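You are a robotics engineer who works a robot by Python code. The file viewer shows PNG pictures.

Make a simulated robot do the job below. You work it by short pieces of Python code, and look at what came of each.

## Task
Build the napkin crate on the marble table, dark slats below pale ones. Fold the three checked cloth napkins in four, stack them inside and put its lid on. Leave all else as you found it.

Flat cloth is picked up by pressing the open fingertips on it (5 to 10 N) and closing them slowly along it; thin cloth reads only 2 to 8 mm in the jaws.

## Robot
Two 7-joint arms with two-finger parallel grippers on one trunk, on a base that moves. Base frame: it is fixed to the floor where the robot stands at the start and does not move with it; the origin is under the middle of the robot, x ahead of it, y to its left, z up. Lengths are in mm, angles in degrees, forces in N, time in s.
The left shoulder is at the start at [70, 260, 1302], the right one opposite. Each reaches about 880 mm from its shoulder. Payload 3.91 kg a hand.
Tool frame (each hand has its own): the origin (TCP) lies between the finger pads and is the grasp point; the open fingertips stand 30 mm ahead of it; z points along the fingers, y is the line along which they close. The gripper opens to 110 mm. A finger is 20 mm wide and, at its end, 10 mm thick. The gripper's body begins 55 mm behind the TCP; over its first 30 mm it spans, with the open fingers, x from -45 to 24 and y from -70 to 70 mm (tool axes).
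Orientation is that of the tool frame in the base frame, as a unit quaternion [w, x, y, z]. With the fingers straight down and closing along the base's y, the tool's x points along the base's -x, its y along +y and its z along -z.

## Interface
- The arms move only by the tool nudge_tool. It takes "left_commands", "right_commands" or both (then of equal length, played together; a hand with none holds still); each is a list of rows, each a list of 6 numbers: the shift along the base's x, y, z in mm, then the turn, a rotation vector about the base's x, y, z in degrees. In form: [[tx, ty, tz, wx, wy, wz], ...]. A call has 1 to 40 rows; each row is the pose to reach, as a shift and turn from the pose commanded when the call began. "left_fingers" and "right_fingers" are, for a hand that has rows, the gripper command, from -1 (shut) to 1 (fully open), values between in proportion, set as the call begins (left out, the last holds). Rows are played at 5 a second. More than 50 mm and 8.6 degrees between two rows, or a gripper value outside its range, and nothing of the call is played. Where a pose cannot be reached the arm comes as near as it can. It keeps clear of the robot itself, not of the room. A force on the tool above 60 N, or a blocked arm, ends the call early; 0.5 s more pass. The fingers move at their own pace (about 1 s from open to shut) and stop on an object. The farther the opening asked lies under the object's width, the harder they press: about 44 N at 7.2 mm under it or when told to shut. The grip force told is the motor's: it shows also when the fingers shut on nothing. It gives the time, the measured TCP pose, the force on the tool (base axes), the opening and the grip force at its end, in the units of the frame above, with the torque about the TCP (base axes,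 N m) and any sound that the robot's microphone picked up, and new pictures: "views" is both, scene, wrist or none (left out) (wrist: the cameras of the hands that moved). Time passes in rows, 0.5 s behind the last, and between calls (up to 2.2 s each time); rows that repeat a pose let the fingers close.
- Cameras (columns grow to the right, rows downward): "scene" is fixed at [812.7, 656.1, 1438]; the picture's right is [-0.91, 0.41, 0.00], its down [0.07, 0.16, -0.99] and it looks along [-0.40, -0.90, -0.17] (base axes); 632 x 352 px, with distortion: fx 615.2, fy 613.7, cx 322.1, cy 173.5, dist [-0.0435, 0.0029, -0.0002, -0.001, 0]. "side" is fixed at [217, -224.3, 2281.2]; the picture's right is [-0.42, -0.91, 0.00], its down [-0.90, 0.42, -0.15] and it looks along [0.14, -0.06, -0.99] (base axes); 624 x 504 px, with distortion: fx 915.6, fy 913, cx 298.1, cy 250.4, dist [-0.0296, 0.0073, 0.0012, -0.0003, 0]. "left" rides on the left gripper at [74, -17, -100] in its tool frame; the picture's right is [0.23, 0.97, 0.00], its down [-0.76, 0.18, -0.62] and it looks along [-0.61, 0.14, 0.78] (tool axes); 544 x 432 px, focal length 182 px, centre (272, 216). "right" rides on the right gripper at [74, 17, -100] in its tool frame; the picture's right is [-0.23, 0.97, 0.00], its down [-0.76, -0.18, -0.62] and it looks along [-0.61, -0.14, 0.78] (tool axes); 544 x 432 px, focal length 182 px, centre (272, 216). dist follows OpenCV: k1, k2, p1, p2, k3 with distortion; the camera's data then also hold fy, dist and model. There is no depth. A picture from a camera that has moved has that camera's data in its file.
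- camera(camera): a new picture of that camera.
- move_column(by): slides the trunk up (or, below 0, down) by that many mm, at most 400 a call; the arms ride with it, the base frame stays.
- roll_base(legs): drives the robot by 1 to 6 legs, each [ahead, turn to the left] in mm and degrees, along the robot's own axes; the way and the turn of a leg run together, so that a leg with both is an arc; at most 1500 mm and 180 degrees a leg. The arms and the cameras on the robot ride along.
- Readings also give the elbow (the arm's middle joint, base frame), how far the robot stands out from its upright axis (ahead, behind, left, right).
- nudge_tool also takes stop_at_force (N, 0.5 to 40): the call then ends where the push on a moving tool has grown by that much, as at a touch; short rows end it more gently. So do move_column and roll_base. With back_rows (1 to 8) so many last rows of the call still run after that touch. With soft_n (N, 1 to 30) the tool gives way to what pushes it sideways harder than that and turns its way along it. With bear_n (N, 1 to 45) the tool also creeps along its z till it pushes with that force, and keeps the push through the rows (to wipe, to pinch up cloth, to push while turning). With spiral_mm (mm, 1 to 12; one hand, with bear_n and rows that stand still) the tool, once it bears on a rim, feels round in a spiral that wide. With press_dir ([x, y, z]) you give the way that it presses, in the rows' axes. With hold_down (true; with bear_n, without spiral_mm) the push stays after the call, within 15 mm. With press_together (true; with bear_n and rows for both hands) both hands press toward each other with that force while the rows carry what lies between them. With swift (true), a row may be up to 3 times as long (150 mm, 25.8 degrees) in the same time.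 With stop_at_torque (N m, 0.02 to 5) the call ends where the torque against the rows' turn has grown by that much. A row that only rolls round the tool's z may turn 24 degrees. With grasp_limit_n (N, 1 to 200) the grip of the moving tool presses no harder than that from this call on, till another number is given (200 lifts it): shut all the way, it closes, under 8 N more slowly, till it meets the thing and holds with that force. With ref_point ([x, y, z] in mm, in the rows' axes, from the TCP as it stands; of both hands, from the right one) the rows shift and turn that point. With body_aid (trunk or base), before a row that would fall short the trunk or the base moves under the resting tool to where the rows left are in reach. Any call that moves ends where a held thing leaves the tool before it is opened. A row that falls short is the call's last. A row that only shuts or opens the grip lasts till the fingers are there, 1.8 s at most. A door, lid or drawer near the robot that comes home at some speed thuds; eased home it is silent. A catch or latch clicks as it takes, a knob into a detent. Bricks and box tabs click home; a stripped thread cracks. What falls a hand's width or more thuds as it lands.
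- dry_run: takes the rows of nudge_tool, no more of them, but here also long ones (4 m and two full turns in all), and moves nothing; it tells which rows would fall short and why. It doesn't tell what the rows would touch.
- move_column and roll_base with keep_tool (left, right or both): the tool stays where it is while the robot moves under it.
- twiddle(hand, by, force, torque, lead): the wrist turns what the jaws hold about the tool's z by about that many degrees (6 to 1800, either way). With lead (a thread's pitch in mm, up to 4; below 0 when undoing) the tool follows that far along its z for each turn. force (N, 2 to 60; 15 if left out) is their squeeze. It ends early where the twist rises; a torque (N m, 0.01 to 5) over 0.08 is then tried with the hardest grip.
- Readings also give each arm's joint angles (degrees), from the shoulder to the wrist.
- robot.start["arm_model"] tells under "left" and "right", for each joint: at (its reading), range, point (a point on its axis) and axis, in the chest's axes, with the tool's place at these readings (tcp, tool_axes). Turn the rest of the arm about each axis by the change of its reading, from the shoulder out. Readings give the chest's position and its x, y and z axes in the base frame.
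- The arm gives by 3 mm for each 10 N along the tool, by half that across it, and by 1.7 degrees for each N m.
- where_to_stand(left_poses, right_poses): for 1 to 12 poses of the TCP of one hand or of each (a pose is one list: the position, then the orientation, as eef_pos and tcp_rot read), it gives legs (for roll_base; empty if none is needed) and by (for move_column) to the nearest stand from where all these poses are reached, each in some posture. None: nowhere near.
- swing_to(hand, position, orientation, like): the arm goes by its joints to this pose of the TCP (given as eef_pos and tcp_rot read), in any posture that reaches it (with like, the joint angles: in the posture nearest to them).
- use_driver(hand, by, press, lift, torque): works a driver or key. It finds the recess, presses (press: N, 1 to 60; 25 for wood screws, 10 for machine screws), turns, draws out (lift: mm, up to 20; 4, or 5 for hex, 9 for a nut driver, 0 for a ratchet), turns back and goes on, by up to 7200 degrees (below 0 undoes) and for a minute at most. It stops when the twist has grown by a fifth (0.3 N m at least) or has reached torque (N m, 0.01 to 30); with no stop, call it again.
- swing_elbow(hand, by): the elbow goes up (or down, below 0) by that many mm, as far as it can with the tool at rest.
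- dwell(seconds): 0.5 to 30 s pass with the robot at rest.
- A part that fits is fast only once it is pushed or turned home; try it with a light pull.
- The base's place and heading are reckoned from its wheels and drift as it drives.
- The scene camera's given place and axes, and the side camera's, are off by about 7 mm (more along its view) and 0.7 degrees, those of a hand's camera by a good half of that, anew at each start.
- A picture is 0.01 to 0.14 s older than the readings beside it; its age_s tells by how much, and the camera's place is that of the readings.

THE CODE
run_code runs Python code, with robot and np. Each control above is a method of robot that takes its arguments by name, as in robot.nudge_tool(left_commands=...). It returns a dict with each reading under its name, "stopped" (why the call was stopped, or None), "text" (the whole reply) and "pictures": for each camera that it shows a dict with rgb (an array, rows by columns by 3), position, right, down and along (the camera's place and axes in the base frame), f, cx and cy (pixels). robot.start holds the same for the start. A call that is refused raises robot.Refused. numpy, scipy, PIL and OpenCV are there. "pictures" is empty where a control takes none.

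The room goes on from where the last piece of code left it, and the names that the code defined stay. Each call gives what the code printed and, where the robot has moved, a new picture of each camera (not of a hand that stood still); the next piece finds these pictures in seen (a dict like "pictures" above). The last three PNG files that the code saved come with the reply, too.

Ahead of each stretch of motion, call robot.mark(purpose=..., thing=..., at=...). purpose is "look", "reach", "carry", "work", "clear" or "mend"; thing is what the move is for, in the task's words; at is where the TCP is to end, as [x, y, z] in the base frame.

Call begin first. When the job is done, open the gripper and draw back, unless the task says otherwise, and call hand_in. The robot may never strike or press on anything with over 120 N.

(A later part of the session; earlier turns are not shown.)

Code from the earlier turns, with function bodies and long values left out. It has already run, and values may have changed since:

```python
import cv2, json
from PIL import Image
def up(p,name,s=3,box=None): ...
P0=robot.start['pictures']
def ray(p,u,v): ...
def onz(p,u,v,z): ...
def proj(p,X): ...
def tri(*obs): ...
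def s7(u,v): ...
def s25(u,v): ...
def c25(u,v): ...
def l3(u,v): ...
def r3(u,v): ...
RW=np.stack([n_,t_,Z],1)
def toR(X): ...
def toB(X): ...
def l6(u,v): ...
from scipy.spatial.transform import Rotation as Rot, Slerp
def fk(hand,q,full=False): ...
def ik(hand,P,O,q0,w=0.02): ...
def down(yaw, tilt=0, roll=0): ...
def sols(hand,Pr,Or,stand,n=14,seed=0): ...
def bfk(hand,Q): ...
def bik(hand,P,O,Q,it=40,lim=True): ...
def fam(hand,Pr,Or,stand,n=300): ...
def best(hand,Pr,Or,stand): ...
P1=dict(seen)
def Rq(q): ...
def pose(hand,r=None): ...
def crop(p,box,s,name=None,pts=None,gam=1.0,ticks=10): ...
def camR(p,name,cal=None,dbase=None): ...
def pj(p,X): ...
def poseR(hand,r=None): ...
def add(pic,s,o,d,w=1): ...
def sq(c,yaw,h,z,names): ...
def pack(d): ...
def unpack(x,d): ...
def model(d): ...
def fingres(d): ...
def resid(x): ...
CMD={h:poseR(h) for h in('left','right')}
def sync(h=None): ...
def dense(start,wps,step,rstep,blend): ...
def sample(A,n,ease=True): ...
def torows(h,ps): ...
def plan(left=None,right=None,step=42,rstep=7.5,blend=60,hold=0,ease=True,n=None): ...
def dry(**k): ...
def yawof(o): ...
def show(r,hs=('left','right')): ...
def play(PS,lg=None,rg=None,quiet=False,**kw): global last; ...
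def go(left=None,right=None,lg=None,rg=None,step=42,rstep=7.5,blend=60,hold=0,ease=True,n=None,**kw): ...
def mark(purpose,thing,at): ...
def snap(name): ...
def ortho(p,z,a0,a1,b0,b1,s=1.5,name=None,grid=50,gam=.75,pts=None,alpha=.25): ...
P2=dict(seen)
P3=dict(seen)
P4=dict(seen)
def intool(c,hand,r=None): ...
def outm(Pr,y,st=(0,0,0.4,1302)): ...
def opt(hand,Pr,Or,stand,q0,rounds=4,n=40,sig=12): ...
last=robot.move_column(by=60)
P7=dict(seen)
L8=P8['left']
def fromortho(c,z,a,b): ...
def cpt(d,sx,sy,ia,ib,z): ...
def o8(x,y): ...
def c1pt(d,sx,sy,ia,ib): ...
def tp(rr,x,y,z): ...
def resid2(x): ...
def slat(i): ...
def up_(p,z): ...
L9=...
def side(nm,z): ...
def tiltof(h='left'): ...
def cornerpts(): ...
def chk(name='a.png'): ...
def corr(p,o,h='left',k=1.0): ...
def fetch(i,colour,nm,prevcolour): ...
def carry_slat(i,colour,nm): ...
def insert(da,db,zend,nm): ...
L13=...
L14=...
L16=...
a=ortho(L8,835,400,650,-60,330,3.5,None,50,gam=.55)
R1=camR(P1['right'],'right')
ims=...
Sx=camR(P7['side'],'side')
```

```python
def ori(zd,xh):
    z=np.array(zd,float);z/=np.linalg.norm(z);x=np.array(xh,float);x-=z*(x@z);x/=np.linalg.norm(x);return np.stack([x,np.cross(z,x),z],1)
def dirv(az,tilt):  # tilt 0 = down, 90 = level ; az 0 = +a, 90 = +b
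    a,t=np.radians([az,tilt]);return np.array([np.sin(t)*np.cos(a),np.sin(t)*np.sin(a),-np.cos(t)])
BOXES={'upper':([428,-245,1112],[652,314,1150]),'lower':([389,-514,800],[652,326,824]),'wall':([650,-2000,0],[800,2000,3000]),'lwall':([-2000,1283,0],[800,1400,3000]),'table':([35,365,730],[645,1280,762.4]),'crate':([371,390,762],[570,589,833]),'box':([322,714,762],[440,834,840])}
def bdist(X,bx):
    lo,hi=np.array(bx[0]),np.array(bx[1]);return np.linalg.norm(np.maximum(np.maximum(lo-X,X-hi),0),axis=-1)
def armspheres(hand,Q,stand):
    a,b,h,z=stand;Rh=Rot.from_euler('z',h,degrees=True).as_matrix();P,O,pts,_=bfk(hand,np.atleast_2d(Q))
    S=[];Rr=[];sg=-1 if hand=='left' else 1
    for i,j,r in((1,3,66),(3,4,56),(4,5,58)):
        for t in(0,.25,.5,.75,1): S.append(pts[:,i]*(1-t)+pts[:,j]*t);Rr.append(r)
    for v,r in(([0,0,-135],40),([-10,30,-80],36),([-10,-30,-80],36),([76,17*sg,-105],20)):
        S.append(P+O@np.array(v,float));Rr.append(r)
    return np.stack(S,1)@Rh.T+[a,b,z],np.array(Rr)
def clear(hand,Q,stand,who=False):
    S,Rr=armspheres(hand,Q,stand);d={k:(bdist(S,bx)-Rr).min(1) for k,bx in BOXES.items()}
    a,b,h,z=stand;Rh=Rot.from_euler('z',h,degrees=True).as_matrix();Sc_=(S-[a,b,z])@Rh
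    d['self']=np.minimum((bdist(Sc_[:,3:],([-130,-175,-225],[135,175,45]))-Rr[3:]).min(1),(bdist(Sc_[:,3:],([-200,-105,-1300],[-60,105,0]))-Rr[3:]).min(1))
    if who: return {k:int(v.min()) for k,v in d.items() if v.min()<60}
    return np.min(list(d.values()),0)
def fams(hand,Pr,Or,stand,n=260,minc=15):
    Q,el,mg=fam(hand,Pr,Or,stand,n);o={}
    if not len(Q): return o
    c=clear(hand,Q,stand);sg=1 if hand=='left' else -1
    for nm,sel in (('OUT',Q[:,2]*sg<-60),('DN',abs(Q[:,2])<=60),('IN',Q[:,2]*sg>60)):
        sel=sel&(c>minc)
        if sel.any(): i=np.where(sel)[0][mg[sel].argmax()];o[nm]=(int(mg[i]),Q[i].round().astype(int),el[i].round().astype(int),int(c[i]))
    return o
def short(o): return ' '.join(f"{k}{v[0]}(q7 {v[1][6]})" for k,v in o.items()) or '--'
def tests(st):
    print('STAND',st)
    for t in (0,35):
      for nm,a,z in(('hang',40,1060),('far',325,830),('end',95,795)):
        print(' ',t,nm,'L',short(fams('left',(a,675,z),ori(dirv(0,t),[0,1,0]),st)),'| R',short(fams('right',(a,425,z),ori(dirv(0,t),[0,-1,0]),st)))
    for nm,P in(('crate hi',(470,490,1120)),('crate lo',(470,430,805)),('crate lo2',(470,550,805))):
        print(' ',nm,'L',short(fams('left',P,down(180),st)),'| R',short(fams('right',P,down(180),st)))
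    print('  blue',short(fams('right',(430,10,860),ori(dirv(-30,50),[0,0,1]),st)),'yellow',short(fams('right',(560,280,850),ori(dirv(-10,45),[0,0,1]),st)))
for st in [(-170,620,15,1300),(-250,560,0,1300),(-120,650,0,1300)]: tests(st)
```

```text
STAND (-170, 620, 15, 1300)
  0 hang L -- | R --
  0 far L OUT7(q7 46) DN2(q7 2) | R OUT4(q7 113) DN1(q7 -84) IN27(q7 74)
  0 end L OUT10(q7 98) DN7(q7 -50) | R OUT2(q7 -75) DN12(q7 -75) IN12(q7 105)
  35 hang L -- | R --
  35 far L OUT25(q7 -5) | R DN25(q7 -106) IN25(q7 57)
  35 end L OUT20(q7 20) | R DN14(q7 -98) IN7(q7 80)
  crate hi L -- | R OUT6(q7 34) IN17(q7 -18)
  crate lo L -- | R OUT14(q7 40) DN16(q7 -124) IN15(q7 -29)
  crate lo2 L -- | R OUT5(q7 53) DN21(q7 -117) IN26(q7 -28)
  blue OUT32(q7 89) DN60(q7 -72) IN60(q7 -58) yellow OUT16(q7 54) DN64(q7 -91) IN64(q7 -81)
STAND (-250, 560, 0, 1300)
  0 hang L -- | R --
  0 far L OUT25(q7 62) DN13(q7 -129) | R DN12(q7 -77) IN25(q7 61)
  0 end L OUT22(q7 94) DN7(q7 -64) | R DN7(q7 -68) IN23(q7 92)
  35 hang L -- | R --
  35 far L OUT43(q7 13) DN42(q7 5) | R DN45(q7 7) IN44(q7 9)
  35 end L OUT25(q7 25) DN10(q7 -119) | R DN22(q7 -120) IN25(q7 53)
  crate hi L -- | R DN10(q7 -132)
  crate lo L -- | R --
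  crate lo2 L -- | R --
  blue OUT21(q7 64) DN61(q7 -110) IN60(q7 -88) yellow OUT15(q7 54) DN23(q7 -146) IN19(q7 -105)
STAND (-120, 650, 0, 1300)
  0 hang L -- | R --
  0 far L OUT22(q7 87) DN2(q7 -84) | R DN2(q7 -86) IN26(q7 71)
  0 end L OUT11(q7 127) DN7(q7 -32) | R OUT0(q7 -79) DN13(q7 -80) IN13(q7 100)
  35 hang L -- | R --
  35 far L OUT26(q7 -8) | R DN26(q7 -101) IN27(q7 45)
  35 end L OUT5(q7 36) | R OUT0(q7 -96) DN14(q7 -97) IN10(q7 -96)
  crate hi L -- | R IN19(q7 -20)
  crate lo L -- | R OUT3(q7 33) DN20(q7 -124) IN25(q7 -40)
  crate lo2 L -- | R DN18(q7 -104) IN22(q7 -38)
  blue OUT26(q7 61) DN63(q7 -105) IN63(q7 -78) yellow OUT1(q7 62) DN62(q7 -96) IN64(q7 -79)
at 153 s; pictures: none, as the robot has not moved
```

```python
Sx=snap('side');L3=camR(P3['left'],'left');L2=camR(P2['left'],'left');Rn=snap('right')
ims=[ortho(c,830,370,620,-290,-110,4.2,None,50,gam=.7,alpha=.15) for c in (Sx,L2)]
Image.fromarray(np.hstack(ims)).save('a.png')
ims=[ortho(c,830,370,620,-290,-110,4.2,None,50,gam=.7,alpha=.15) for c in (camR(P0['right'],'right'),Rn)]
Image.fromarray(np.hstack(ims)).save('b.png')
ST=(0,0,0.4,1362)
for t in (0,25,45):
    for xh in([0,0,1] if t else [1,0,0],[0,1,0],[0,-1,0]):
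        print(t,xh,fams('right',(410,-235,852),ori(dirv(0,t),xh),ST))
```

```text
0 [1, 0, 0] {}
0 [0, 1, 0] {}
0 [0, -1, 0] {}
25 [0, 0, 1] {'DN': (30, array([  1,  27, -23, 113, -53, -74, -95]), array([ 108, -418, 1019]), 62), 'IN': (30, array([ 34,  43, -74, 113, -52, -65, -53]), array([ 247, -493, 1120]), 37)}
25 [0, 1, 0] {'DN': (29, array([ -8,  16, -12, 114, -31, -77, 139]), array([  54, -357,  996]), 60), 'IN': (30, array([  37,   43,  -78,  113,  -51,  -64, -141]), array([ 257, -494, 1128]), 35)}
25 [0, -1, 0] {'DN': (30, array([  1,  27, -23, 113, -53, -74,  -5]), array([ 109, -418, 1020]), 60), 'IN': (30, array([ 32,  43, -71, 113, -53, -65,  36]), array([ 241, -493, 1115]), 39)}
45 [0, 0, 1] {'DN': (14, array([  -5,   32,  -51,  114,   39,  -53, -158]), array([  65, -441, 1029]), 52), 'IN': (29, array([  17,   41,  -86,  113,   54,  -58, -143]), array([ 165, -485, 1071]), 52)}
45 [0, 1, 0] {'DN': (30, array([  0,  36, -59, 113,  43, -54, 116]), array([  90, -458, 1040]), 49), 'IN': (31, array([ 12,  40, -78, 113,  51, -57, 124]), array([ 142, -480, 1062]), 49)}
45 [0, -1, 0] {'DN': (30, array([ -2,  34, -55, 113,  41, -54, -65]), array([  79, -451, 1035]), 49), 'IN': (31, array([ 10,  40, -75, 113,  50, -57, -57]), array([ 134, -478, 1058]), 49)}
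at 153 s; pictures: a.png, b.png
```

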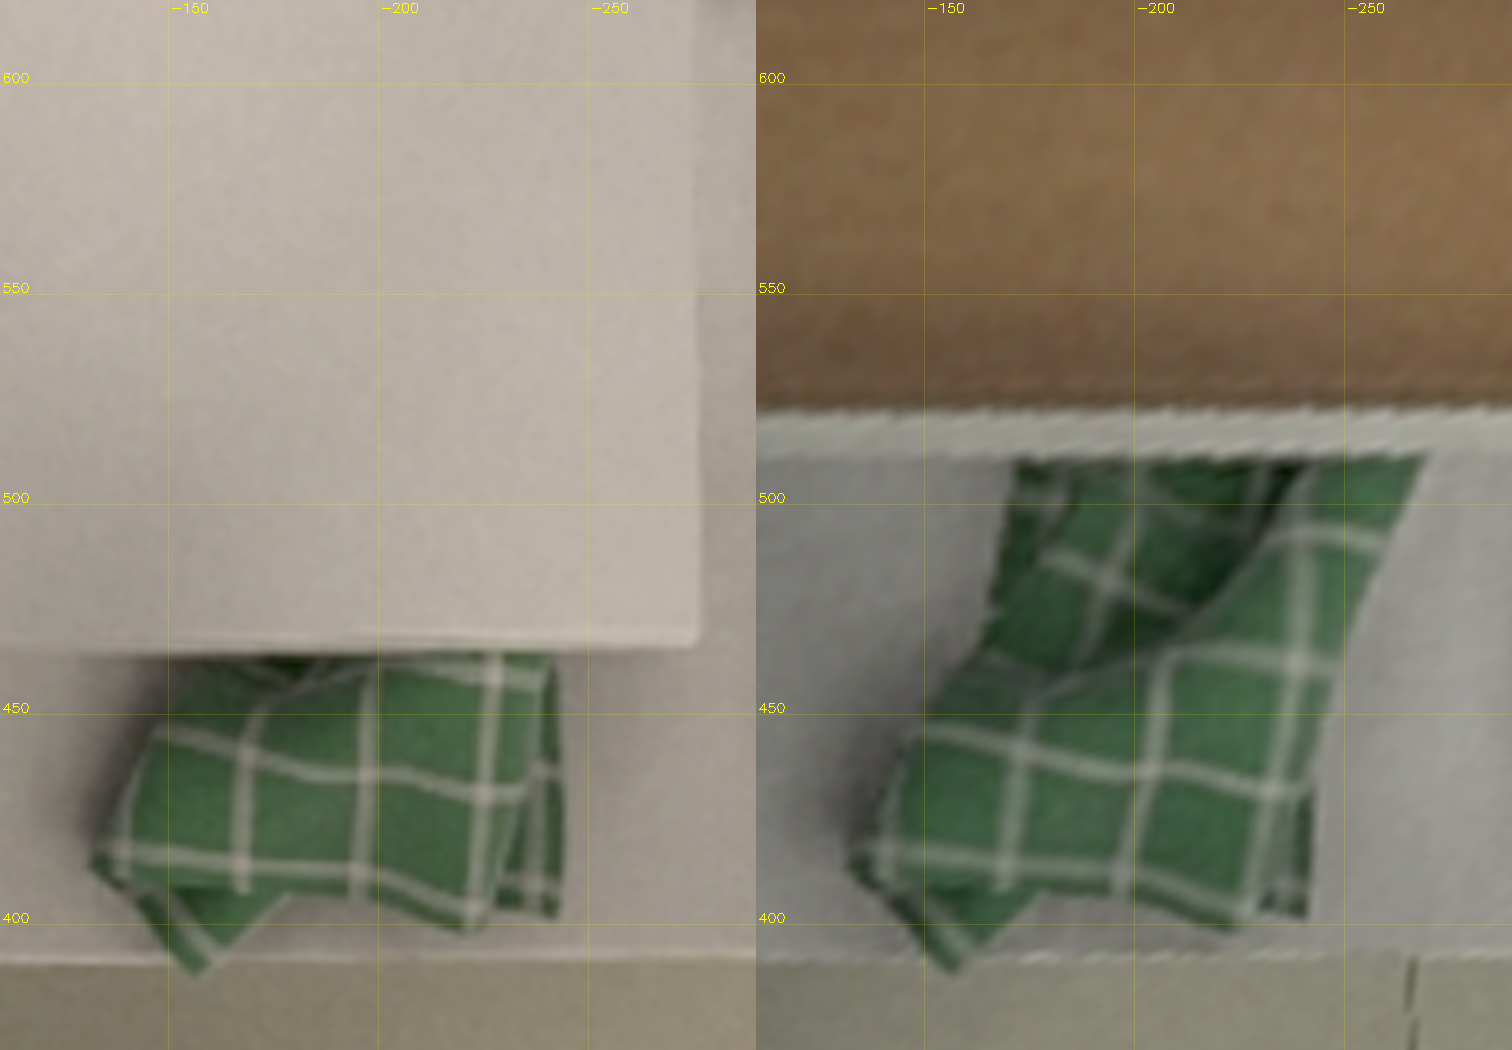

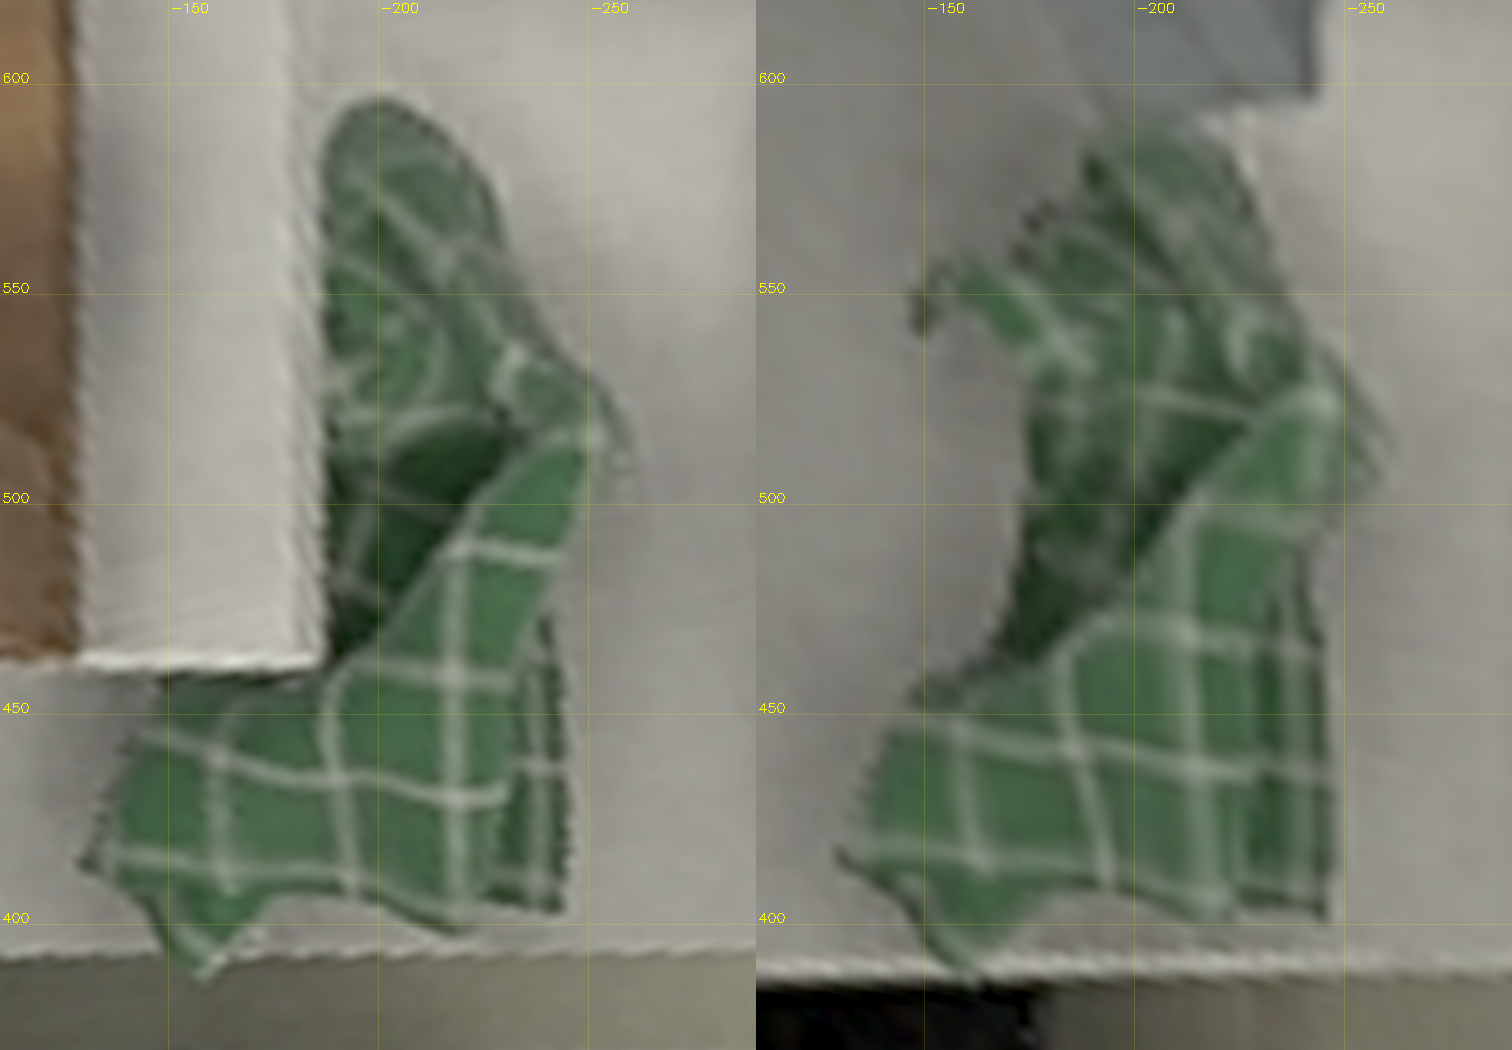

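```python
Og=ori(dirv(0,80),[0,-1,0])
for P in((300,-222,850),(385,-218,845)): print(fams('right',P,Og,ST))
wr=[([280,-420,1120],ori(dirv(0,35),[-.7,-.7,-.4])),([300,-222,858],Og)]
wl=[([381,488.6,905],down(270)),([200,470,960],ori(dirv(-10,25),[0,1,0]))]
print(fams('left',wl[1][0],wl[1][1],ST))
dry(right=wr,left=wl)
def simpath(hand,ps,stand,q0=None):
    a,b,h,z=stand;Rh=Rot.from_euler('z',h,degrees=True).as_matrix();q=np.array(last[hand+'_joint angles'] if q0 is None else q0,float)[None];out=[]
    for p,o in ps:
        q,e,_=bik(hand,Rh.T@(p-[a,b,z]),Rh.T@o,q,it=8);out.append(np.r_[q[0],e[0]])
    return np.array(out)
PS=plan(right=wr,left=wl)
for h in PS:
    o=simpath(h,PS[h],ST);print(h,o[::4].round(),o[-1].round(),clear(h,o[:,:7],ST,True))
```

```text
{'DN': (36, array([-30,  20, -42, 100,  47,  12, -77]), array([ -88, -369, 1036]), 92), 'IN': (14, array([-18,  28, -66,  97,  69,   4, -69]), array([ -21, -410, 1026]), 92)}
{'DN': (40, array([-20,  18, -39,  96,  42,   5, -76]), array([ -29, -356, 1009]), 52), 'IN': (22, array([-10,  25, -61,  93,  61,  -2, -67]), array([  28, -396, 1011]), 52)}
{'OUT': (8, array([  69,  105, -136,  135,    0,  -30,  -11]), array([ -17,  631, 1369]), 222), 'DN': (8, array([-35, 101, -57, 136,  32, -30, -13]), array([ 107,  638, 1392]), 222), 'IN': (8, array([152,  79, 118, 136,  30, -30, -13]), array([  98,  638, 1392]), 222)}
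18 rows: right hand would fall short: row 4, 5, 6, 7, 8, 9, 10, 11, 12, 13, 14, 15, 16, 17, 18 (row 4: joint 2, 4 at its end (1 is at the shoulder); short by 25.0 mm and 5.0 degrees; another posture of the arm reaches the last pose; with body_aid the robot looks for a place from which the rows are in reach)
left [[  73.   63. -121.   96.  -45.  -12.   30.    0.]
 [  79.   69. -120.  106.  -50.  -15.   32.    0.]
 [  78.   81. -121.  120.  -43.  -24.   27.    0.]
 [  73.   94. -125.  130.  -26.  -31.   13.    0.]
 [  70.  105. -135.  135.   -3.  -31.   -9.    0.]] [  71.  106. -137.  135.   -1.  -30.  -11.    0.] {}
right [[   9.  136.   11.  124.  -74.   46.  130.    0.]
 [  24.  114.   -5.  144.  -70.    6.  131.   92.]
 [  66.  106. -119.  144.    4.  -58.   33.  140.]
 [ 145.  147. -147.  144.   -2.  -56.  -65.  340.]
 [ 147.  147. -147.  144.   31.  -23. -138.  683.]] [ 147.  147. -147.  144.   33.  -19. -145.  717.] {}
at 153 s; pictures: scene, side
```

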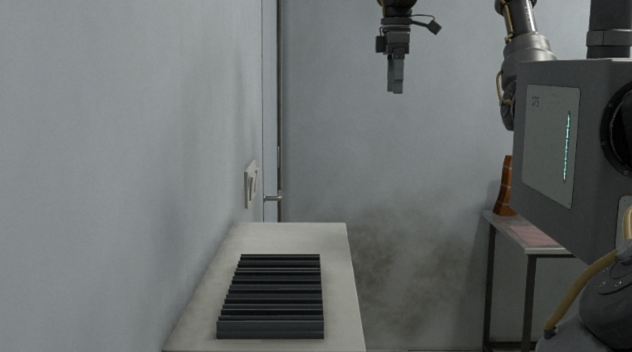

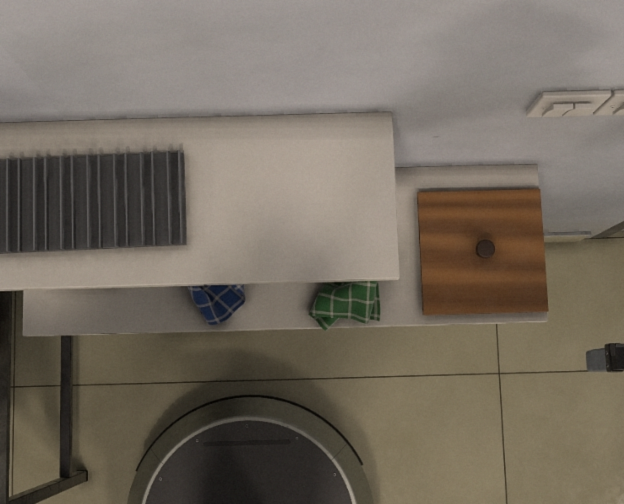

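```python
def jpath(hand,qs,stand,n=20,pr=True):
    Q=np.concatenate([np.linspace(a,b,n) for a,b in zip(qs[:-1],qs[1:])]);a,b,h,z=stand;Rh=Rot.from_euler('z',h,degrees=True).as_matrix()
    P,O,pts,_=bfk(hand,Q);P=P@Rh.T+[a,b,z];O=Rh@O
    d=P-P[0];e=(P[-1]-P[0]);t=np.clip(d@e/(e@e),0,1);dev=np.linalg.norm(d-t[:,None]*e,axis=1).max()
    if pr:
        print('dev',dev.round(),'clear',clear(hand,Q,stand,True),'tipclear',{k:int(bdist(P+30*O[:,:,2],bx).min()) for k,bx in BOXES.items() if bdist(P+30*O[:,:,2],bx).min()<120})
        print(P[::max(1,len(P)//8)].round().tolist())
    return Q,P,O
q0=np.array(last['right_joint angles'])
for qt in([-30,20,-42,100,47,12,-77],[-18,28,-66,97,69,4,-69]): jpath('right',[q0,np.array(qt,float)],ST)
Q,el,mg=fam('right',(300,-222,858),Og,ST,400);i=np.argsort(Q[:,2]);print(Q[i][::max(1,len(i)//14)].round())
```

```text
dev 143.0 clear {} tipclear {'upper': 118, 'lower': 50}
[[318.0, -461.0, 1410.0], [362.0, -462.0, 1336.0], [396.0, -449.0, 1263.0], [420.0, -428.0, 1194.0], [434.0, -403.0, 1129.0], [437.0, -376.0, 1067.0], [429.0, -349.0, 1009.0], [407.0, -319.0, 954.0], [372.0, -285.0, 905.0], [325.0, -244.0, 865.0]]
dev 169.0 clear {} tipclear {'lower': 44}
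[[318.0, -461.0, 1410.0], [365.0, -468.0, 1338.0], [404.0, -462.0, 1265.0], [433.0, -446.0, 1195.0], [451.0, -426.0, 1127.0], [455.0, -402.0, 1062.0], [445.0, -374.0, 1000.0], [420.0, -341.0, 942.0], [380.0, -300.0, 894.0], [327.0, -252.0, 858.0]]
[[  -8.   30.  -85.   97.   84.   -3.  -67.]
 [  -8.   30.  -85.   97.   84.   -3.  -67.]
 [  -8.   30.  -85.   97.   84.   -3.  -67.]
 [  -8.   30.  -85.   97.   84.   -3.  -67.]
 [  -8.   30.  -85.   97.   84.   -3.  -67.]
 [ -11.   30.  -78.   98.   79.   -1.  -68.]
 [ -18.   28.  -67.   99.   70.    3.  -70.]
 [ -25.   24.  -52.  101.   57.    8.  -74.]
 [ -30.   21.  -43.  102.   48.   11.  -77.]
 [ -36.   14.  -29.  103.   33.   14.  -83.]
 [ -37.   12.  -25.  103.   29.   14.  -84.]
 [ -40.    3.  -13.  104.   14.   16.  -90.]
 [ -41.   -3.   -3.  104.    2.   16.  -94.]
 [ -40.  -13.   10.  104.  -15.   16. -100.]
 [ -36.  -23.   26.  103.  -34.   14. -107.]]
at 153 s; pictures: none, as the robot has not moved
```

```python
def quatB(o):
    q=Rot.from_matrix(RW@o).as_quat();return [float(q[3]),float(q[0]),float(q[1]),float(q[2])]
def swing(h,p,o,like=None):
    global last
    k=dict(hand=h,position=[float(x) for x in toB(p)],orientation=quatB(o))
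    if like is not None: k['like']=[float(x) for x in like]
    r=robot.swing_to(**k);last=r;CMD[h]=(np.array(p,float),o);show(r,[h]);sync(h);return r
mark('clear','pale slat',[270,470,960])
go(left=[CMD['left']],lg=24,n=1,quiet=True)
r=go(left=[([381,488.6,915],down(270)),([270,470,960],ori(dirv(-10,10),[0,1,0]))],blend=30)
mark('reach','green napkin',[405,-220,842])
r=swing('right',[285,-222,862],Og,[-32,20,-42,102,47,12,-77])
Ra=snap('right');La=snap('left')
crop(Ra,(150,60,450,300),5,'a.png',gam=.7)
```

```text
> left joints allow a turn about the tool's z of: [200.0, -140.0]
left t=154.9 p=[269.4 470.3 960.7] yaw=-89.9 zax=[ 0.17 -0.03 -0.98] F=[ 0.4  0.3 -0.8] M=[-0.04  0.05 -0.01] gap=23.8 gf=0.0
    q=[  78   90 -117  131  -48  -28   29] el=[  91.  639. 1340.] err=[-0.6  0.3  0.7]
Traceback (most recent call last):
  File "code50", line 13, in <module>
    r=swing('right',[285,-222,862],Og,[-32,20,-42,102,47,12,-77])
  File "code50", line 8, in swing
    r=robot.swing_to(**k);last=r;CMD[h]=(np.array(p,float),o);show(r,[h]);sync(h);return r
Refused: it found no way there; nothing moved
at 155 s; pictures: scene, left, side
```

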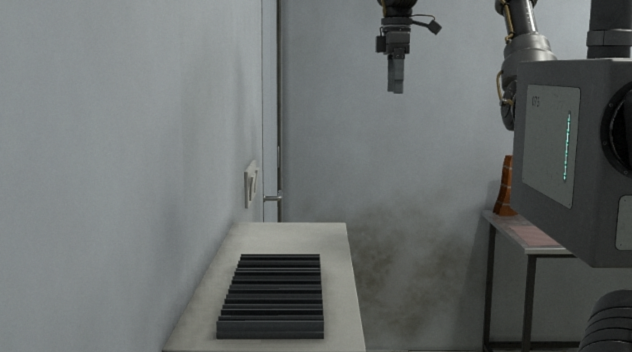

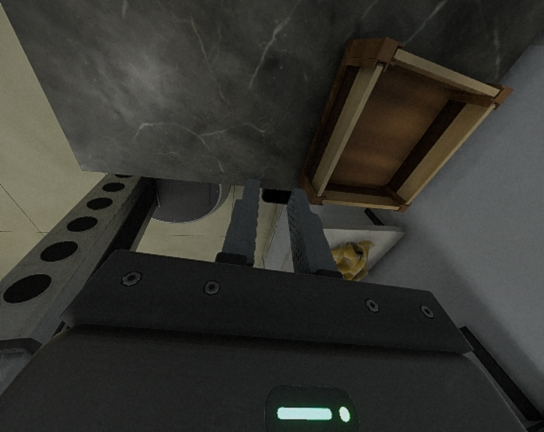

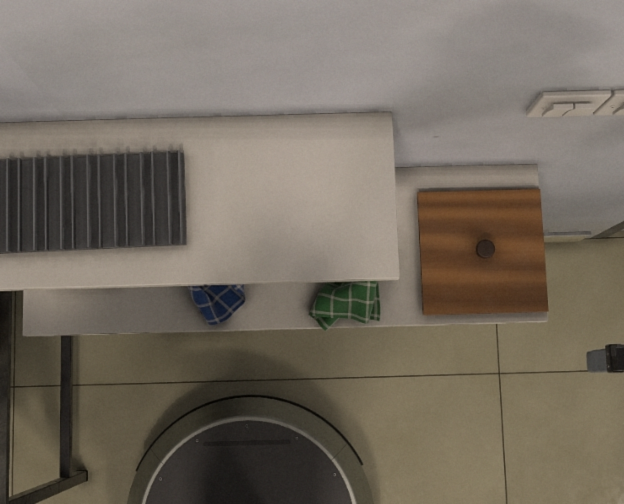

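```python
def jwps(hand,qs,stand,final=None,n=8):
    Q,P,O=jpath(hand,qs,stand,n=n);w=[(p,o) for p,o in zip(P[1:],O[1:])]
    if final is not None: w[-1]=final
    return w
q0=np.array(last['right_joint angles'])
for P in ([285,-222,862],[310,-222,862]):
    m,qt,_=opt('right',P,Og,ST,[-30,20,-42,102,47,12,-77]);print(m,qt)
    w=jwps('right',[q0,qt],ST,(np.array(P,float),Og));dry(right=w,blend=0)
```

```text
34.467978290984135 [-31.52  21.33 -43.87 103.1   49.53  11.54 -77.58]
dev 137.0 clear {} tipclear {'upper': 113, 'lower': 81}
[[318.0, -461.0, 1410.0], [374.0, -457.0, 1307.0], [410.0, -430.0, 1209.0], [427.0, -393.0, 1121.0], [425.0, -355.0, 1043.0], [402.0, -317.0, 972.0], [355.0, -275.0, 909.0], [285.0, -222.0, 862.0]]
30 rows: every row is in reach
36.8537245845683 [-29.14  20.61 -42.11 102.82  47.15   9.16 -77.92]
dev 133.0 clear {} tipclear {'upper': 112, 'lower': 59}
[[318.0, -461.0, 1410.0], [375.0, -458.0, 1309.0], [414.0, -432.0, 1213.0], [434.0, -396.0, 1127.0], [437.0, -358.0, 1049.0], [418.0, -320.0, 977.0], [375.0, -277.0, 912.0], [310.0, -222.0, 862.0]]
30 rows: every row is in reach
at 155 s; pictures: scene, side
```

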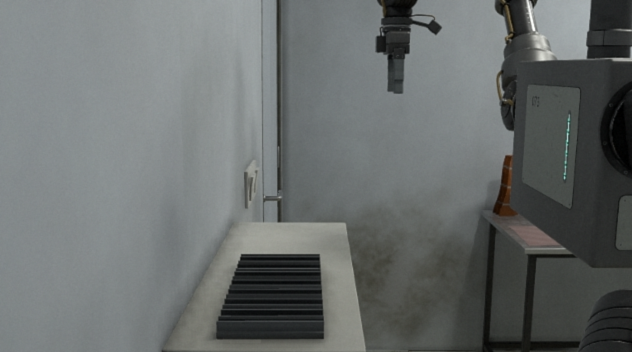

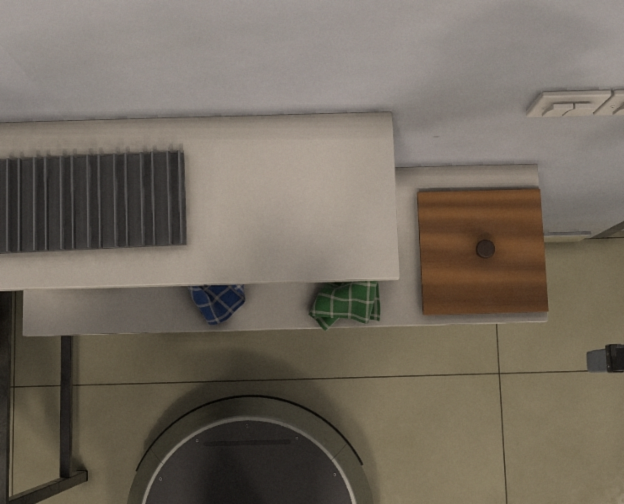

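```python
r=go(right=w,rg=26,blend=30)
Ra=snap('right');ra=last
crop(Ra,(150,60,450,300),5,'a.png',gam=.7)
```

```text
> right joints allow a turn about the tool's z of: [260.0, -100.0]
right t=161.4 p=[ 309.1 -221.   863.3] yaw=90.3 zax=[ 0.98  0.   -0.17] F=[-0.4  0.2  2.5] M=[ 0.    0.32 -0.03] gap=26.2 gf=0.0
    q=[-25  25 -52 103  57   6 -75] el=[ -57. -397. 1030.] err=[-0.9  1.   1.3]
at 161 s; pictures: scene, right, side, a.png
```

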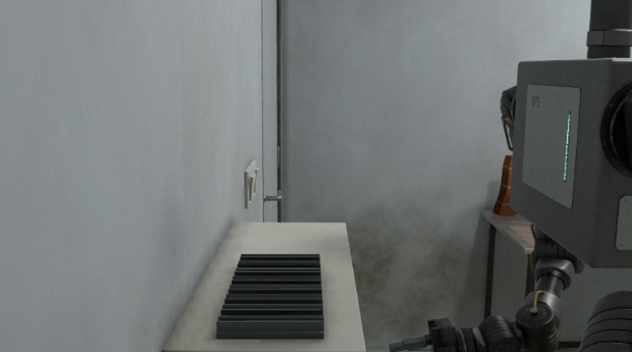

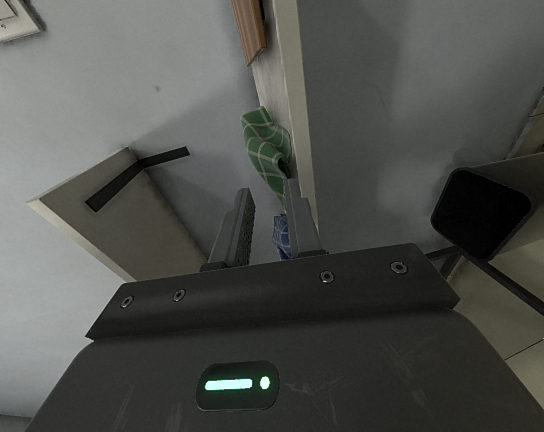

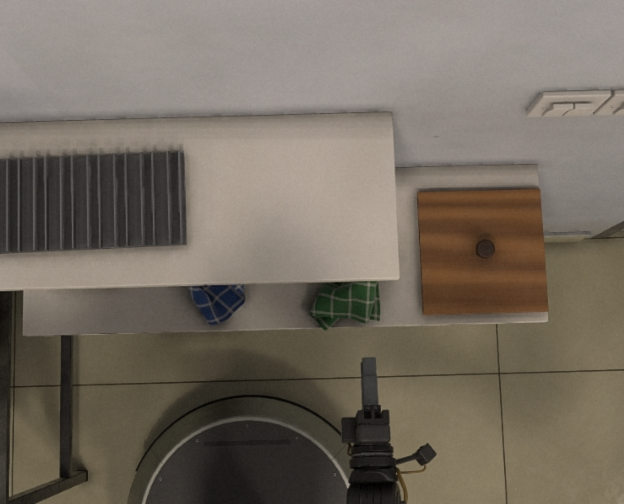

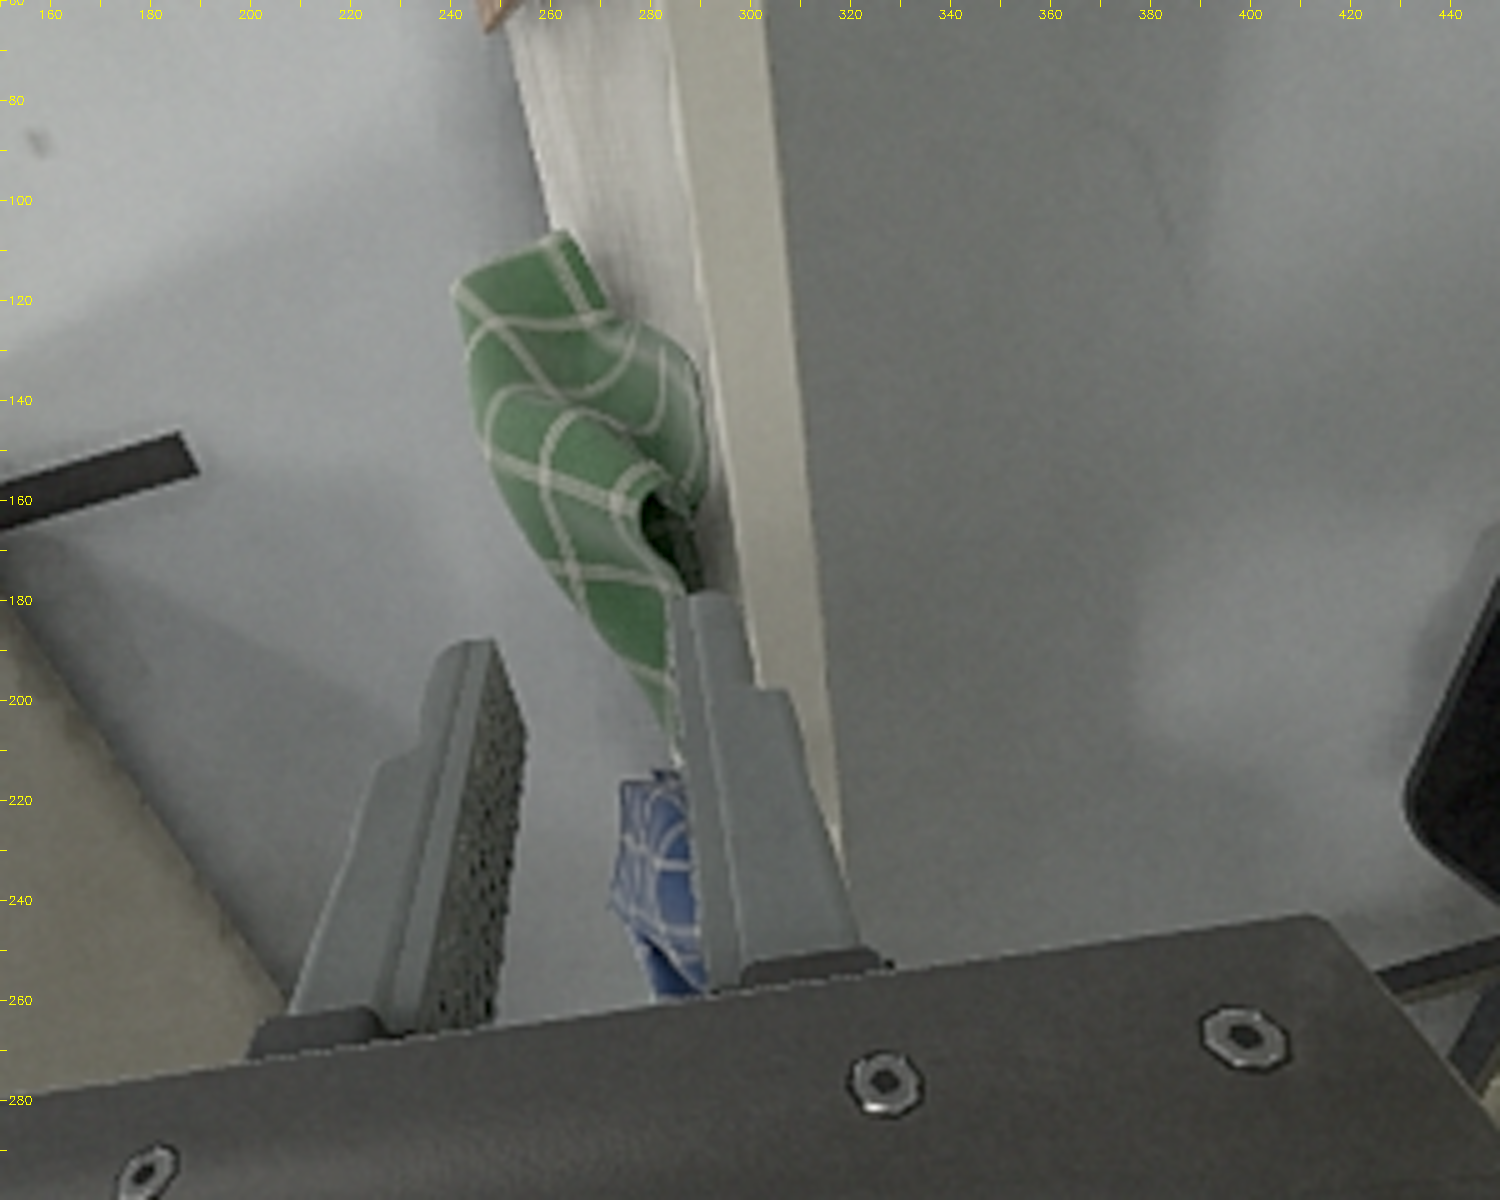

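```python
def snapn(name,n=4):
    cs=[snap(name) for i in range(n)];c=cs[-1];c['rgb']=np.mean([x['rgb'] for x in cs],0).round().astype(np.uint8);return c
def view(c,at,span,W=900,H=None,name=None,gam=.7,pts=None,up=(0,0,1),ticks=50):
    H=H or W;d=np.array(at,float)-c['position'];dist=np.linalg.norm(d);d/=dist;rt=np.cross(d,up);rt/=np.linalg.norm(rt);dn=np.cross(d,rt)
    v=dict(position=c['position'],right=rt,down=dn,along=d,f=W*dist/span,cx=W/2,cy=H/2)
    U,V=np.meshgrid(np.arange(W)+.5,np.arange(H)+.5);X=d+((U.ravel()-W/2)/v['f'])[:,None]*rt+((V.ravel()-H/2)/v['f'])[:,None]*dn
    uv=pj(c,c['position']+100*X)-.5;uv[X@c['along']<.05]=-100
    im=cv2.remap(c['rgb'],uv[:,0].reshape(H,W).astype(np.float32),uv[:,1].reshape(H,W).astype(np.float32),cv2.INTER_CUBIC)
    im=((im/255.)**gam*255).astype(np.uint8);v['rgb']=im.copy()
    if pts is not None:
        for u,w_ in pj(v,np.array(pts,float)): cv2.circle(im,(int(u),int(w_)),3,(255,0,0),-1)
    v['img']=im
    if name: Image.fromarray(im).save(name)
    return v
def save2(name,*vs): Image.fromarray(np.hstack([v['img'] if isinstance(v,dict) else v for v in vs])).save(name)
Ra=snapn('right');Sa=snapn('side')
v1=view(Ra,[420,-220,840],170,1200,800,'a.png',pts=[[402,-243,824],[398,-222,840],[388,-157,826]])
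ortho(Sa,826,370,480,-270,-110,8,'b.png',20,alpha=.15)
```

```text
at 161 s; pictures: a.png, b.png
```

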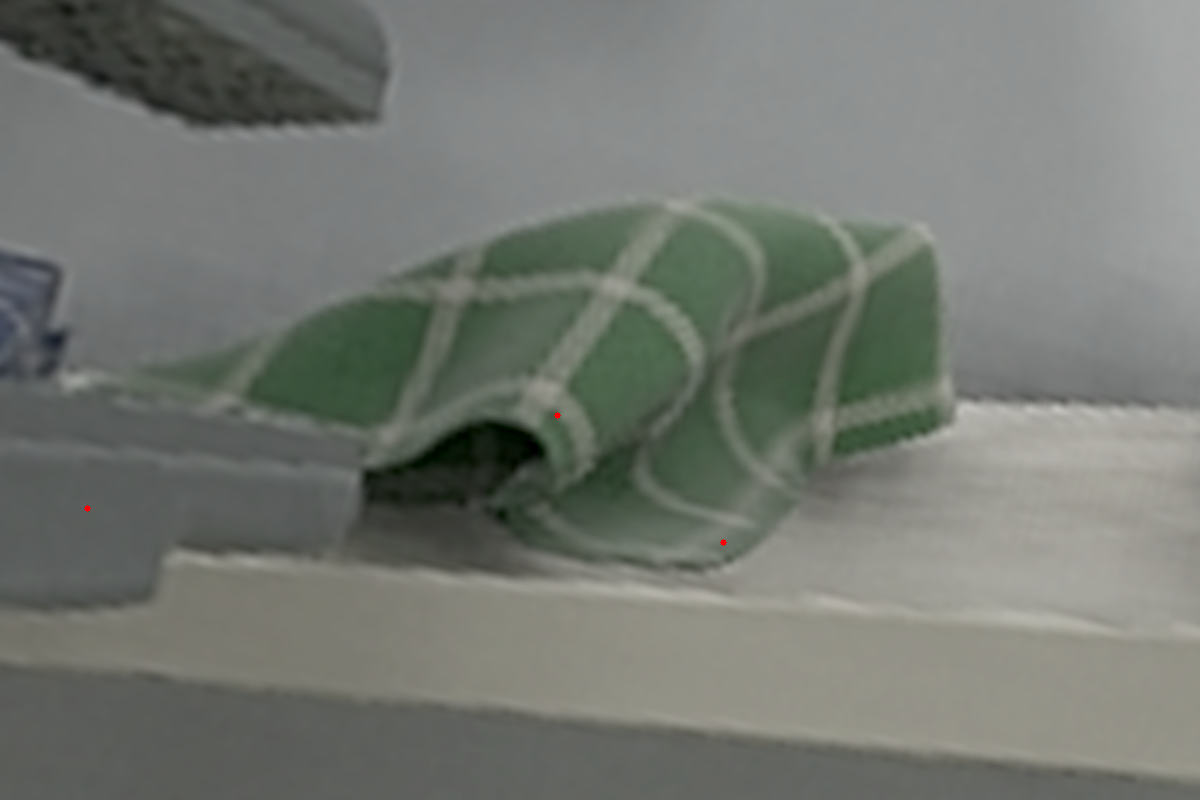

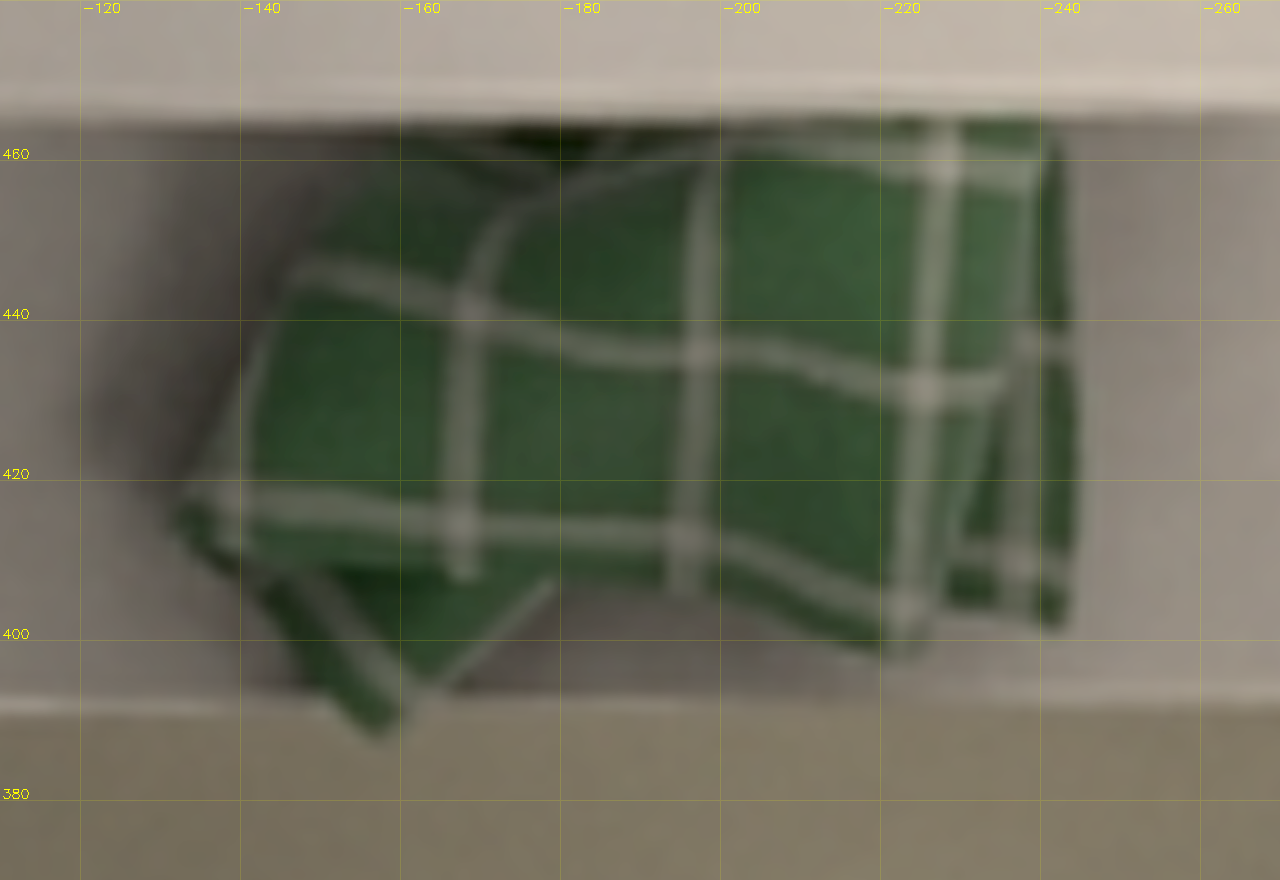

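```python
Op=ori([0,0.03,-1],[0,-1,0])
w=[([345,-255,870],ori(dirv(0,25),[0,-1,0])),([375,-254,864],Op),([414,-244,859],Op)]
PS=plan(right=w,blend=30,step=30);o=simpath('right',PS['right'],ST);print(o[-1].round(),clear('right',o[:,:7],ST,True))
r=dry(right=w,blend=30,step=30)
if 'every row' in r['text']:
    r=play(PS,rg=32)
    Rb=snapn('right');p,o=poseR('right')
    save2('a.png',view(Rb,[414,-243,825],110,800),ortho(Rb,821.5,370,470,-290,-190,8,None,10,alpha=.15))
```

```text
[   2.   -6.    8.  106.  -15. -108.  -83.    0.] {'upper': 6, 'self': 10}
14 rows: every row is in reach
  > right joints allow a turn about the tool's z of: [50.0, -90.0]
right t=165.5 p=[ 413.4 -242.5  860.6] yaw=89.8 zax=[ 0.    0.03 -1.  ] F=[-0.8 -0.4 -0.2] M=[ 0.05 -0.12 -0.01] gap=32.2 gf=0.0
    q=[   1   -2    1  108   -1 -108  -89] el=[ 110. -246.  982.] err=[-0.6  1.5  1.6]
at 166 s; pictures: scene, right, side, a.png
```

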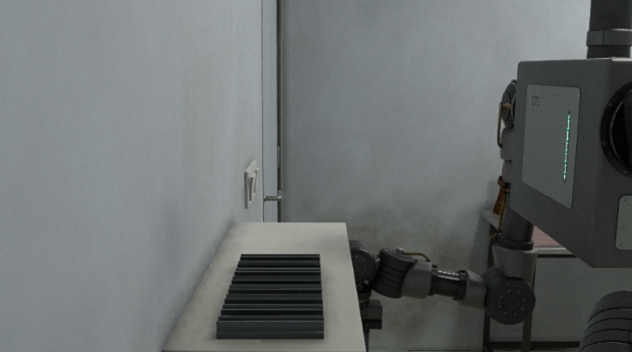

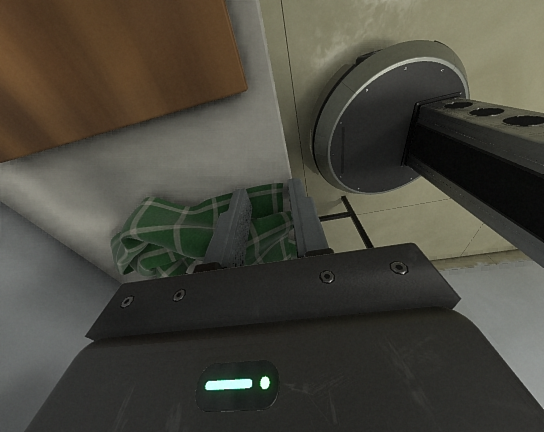

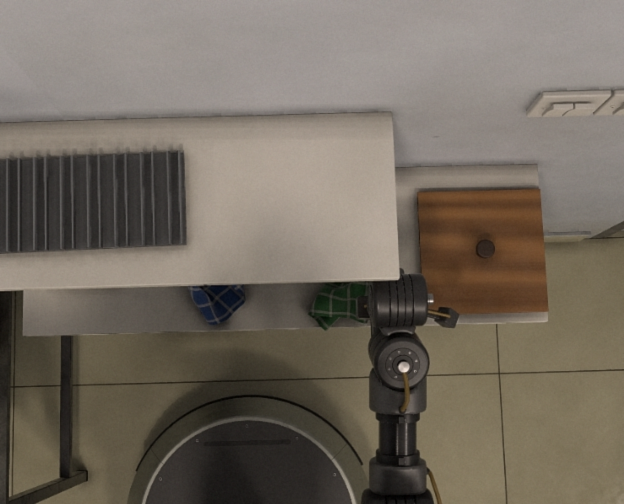

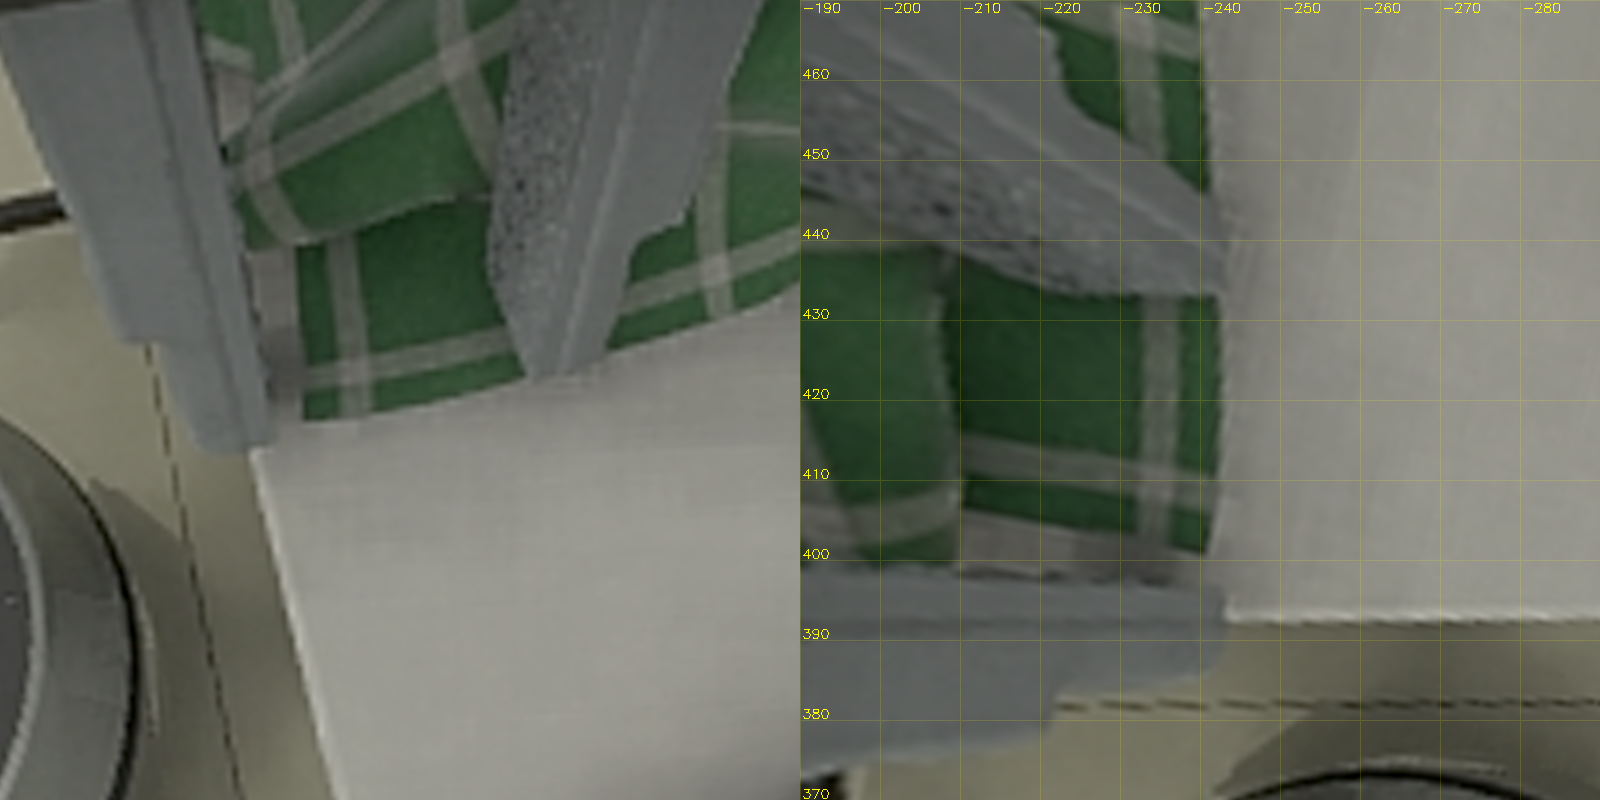

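```python
p,o=CMD['right']
r=go(right=[(p+[0.5,3,-7],o)],n=2,quiet=True)
r=go(right=[CMD['right']],n=1,hold=4,bear_n=6)
mark('work','green napkin',poseR('right')[0])
r=go(right=[CMD['right']],n=1,hold=9,bear_n=6,rg=0,grasp_limit_n=7)
Rc=snapn('right');save2('a.png',view(Rc,[414,-243,830],110,800))
```

```text
> right joints allow a turn about the tool's z of: [50.0, -90.0]
right t=167.5 p=[ 413.6 -239.6  851.2] yaw=89.7 zax=[ 0.01  0.03 -1.  ] F=[-0.5 -1.3  6.9] M=[ 0.02 -0.22 -0.02] gap=32.2 gf=0.3
    q=[   0   -2    0  106   -2 -106  -88] el=[ 107. -246.  982.] err=[-0.9  1.4 -0.8]
  > right joints allow a turn about the tool's z of: [50.0, -90.0]
right t=171.5 p=[ 413.9 -238.9  851.4] yaw=89.8 zax=[ 0.01  0.03 -1.  ] F=[ 0.2 -0.5  4.8] M=[ 0.01 -0.14  0.  ] gap=2.1 gf=25.0
    q=[   1   -2    0  106   -2 -106  -88] el=[ 108. -245.  982.] err=[0.3 0.7 0.2]
at 172 s; pictures: scene, right, side, a.png
```

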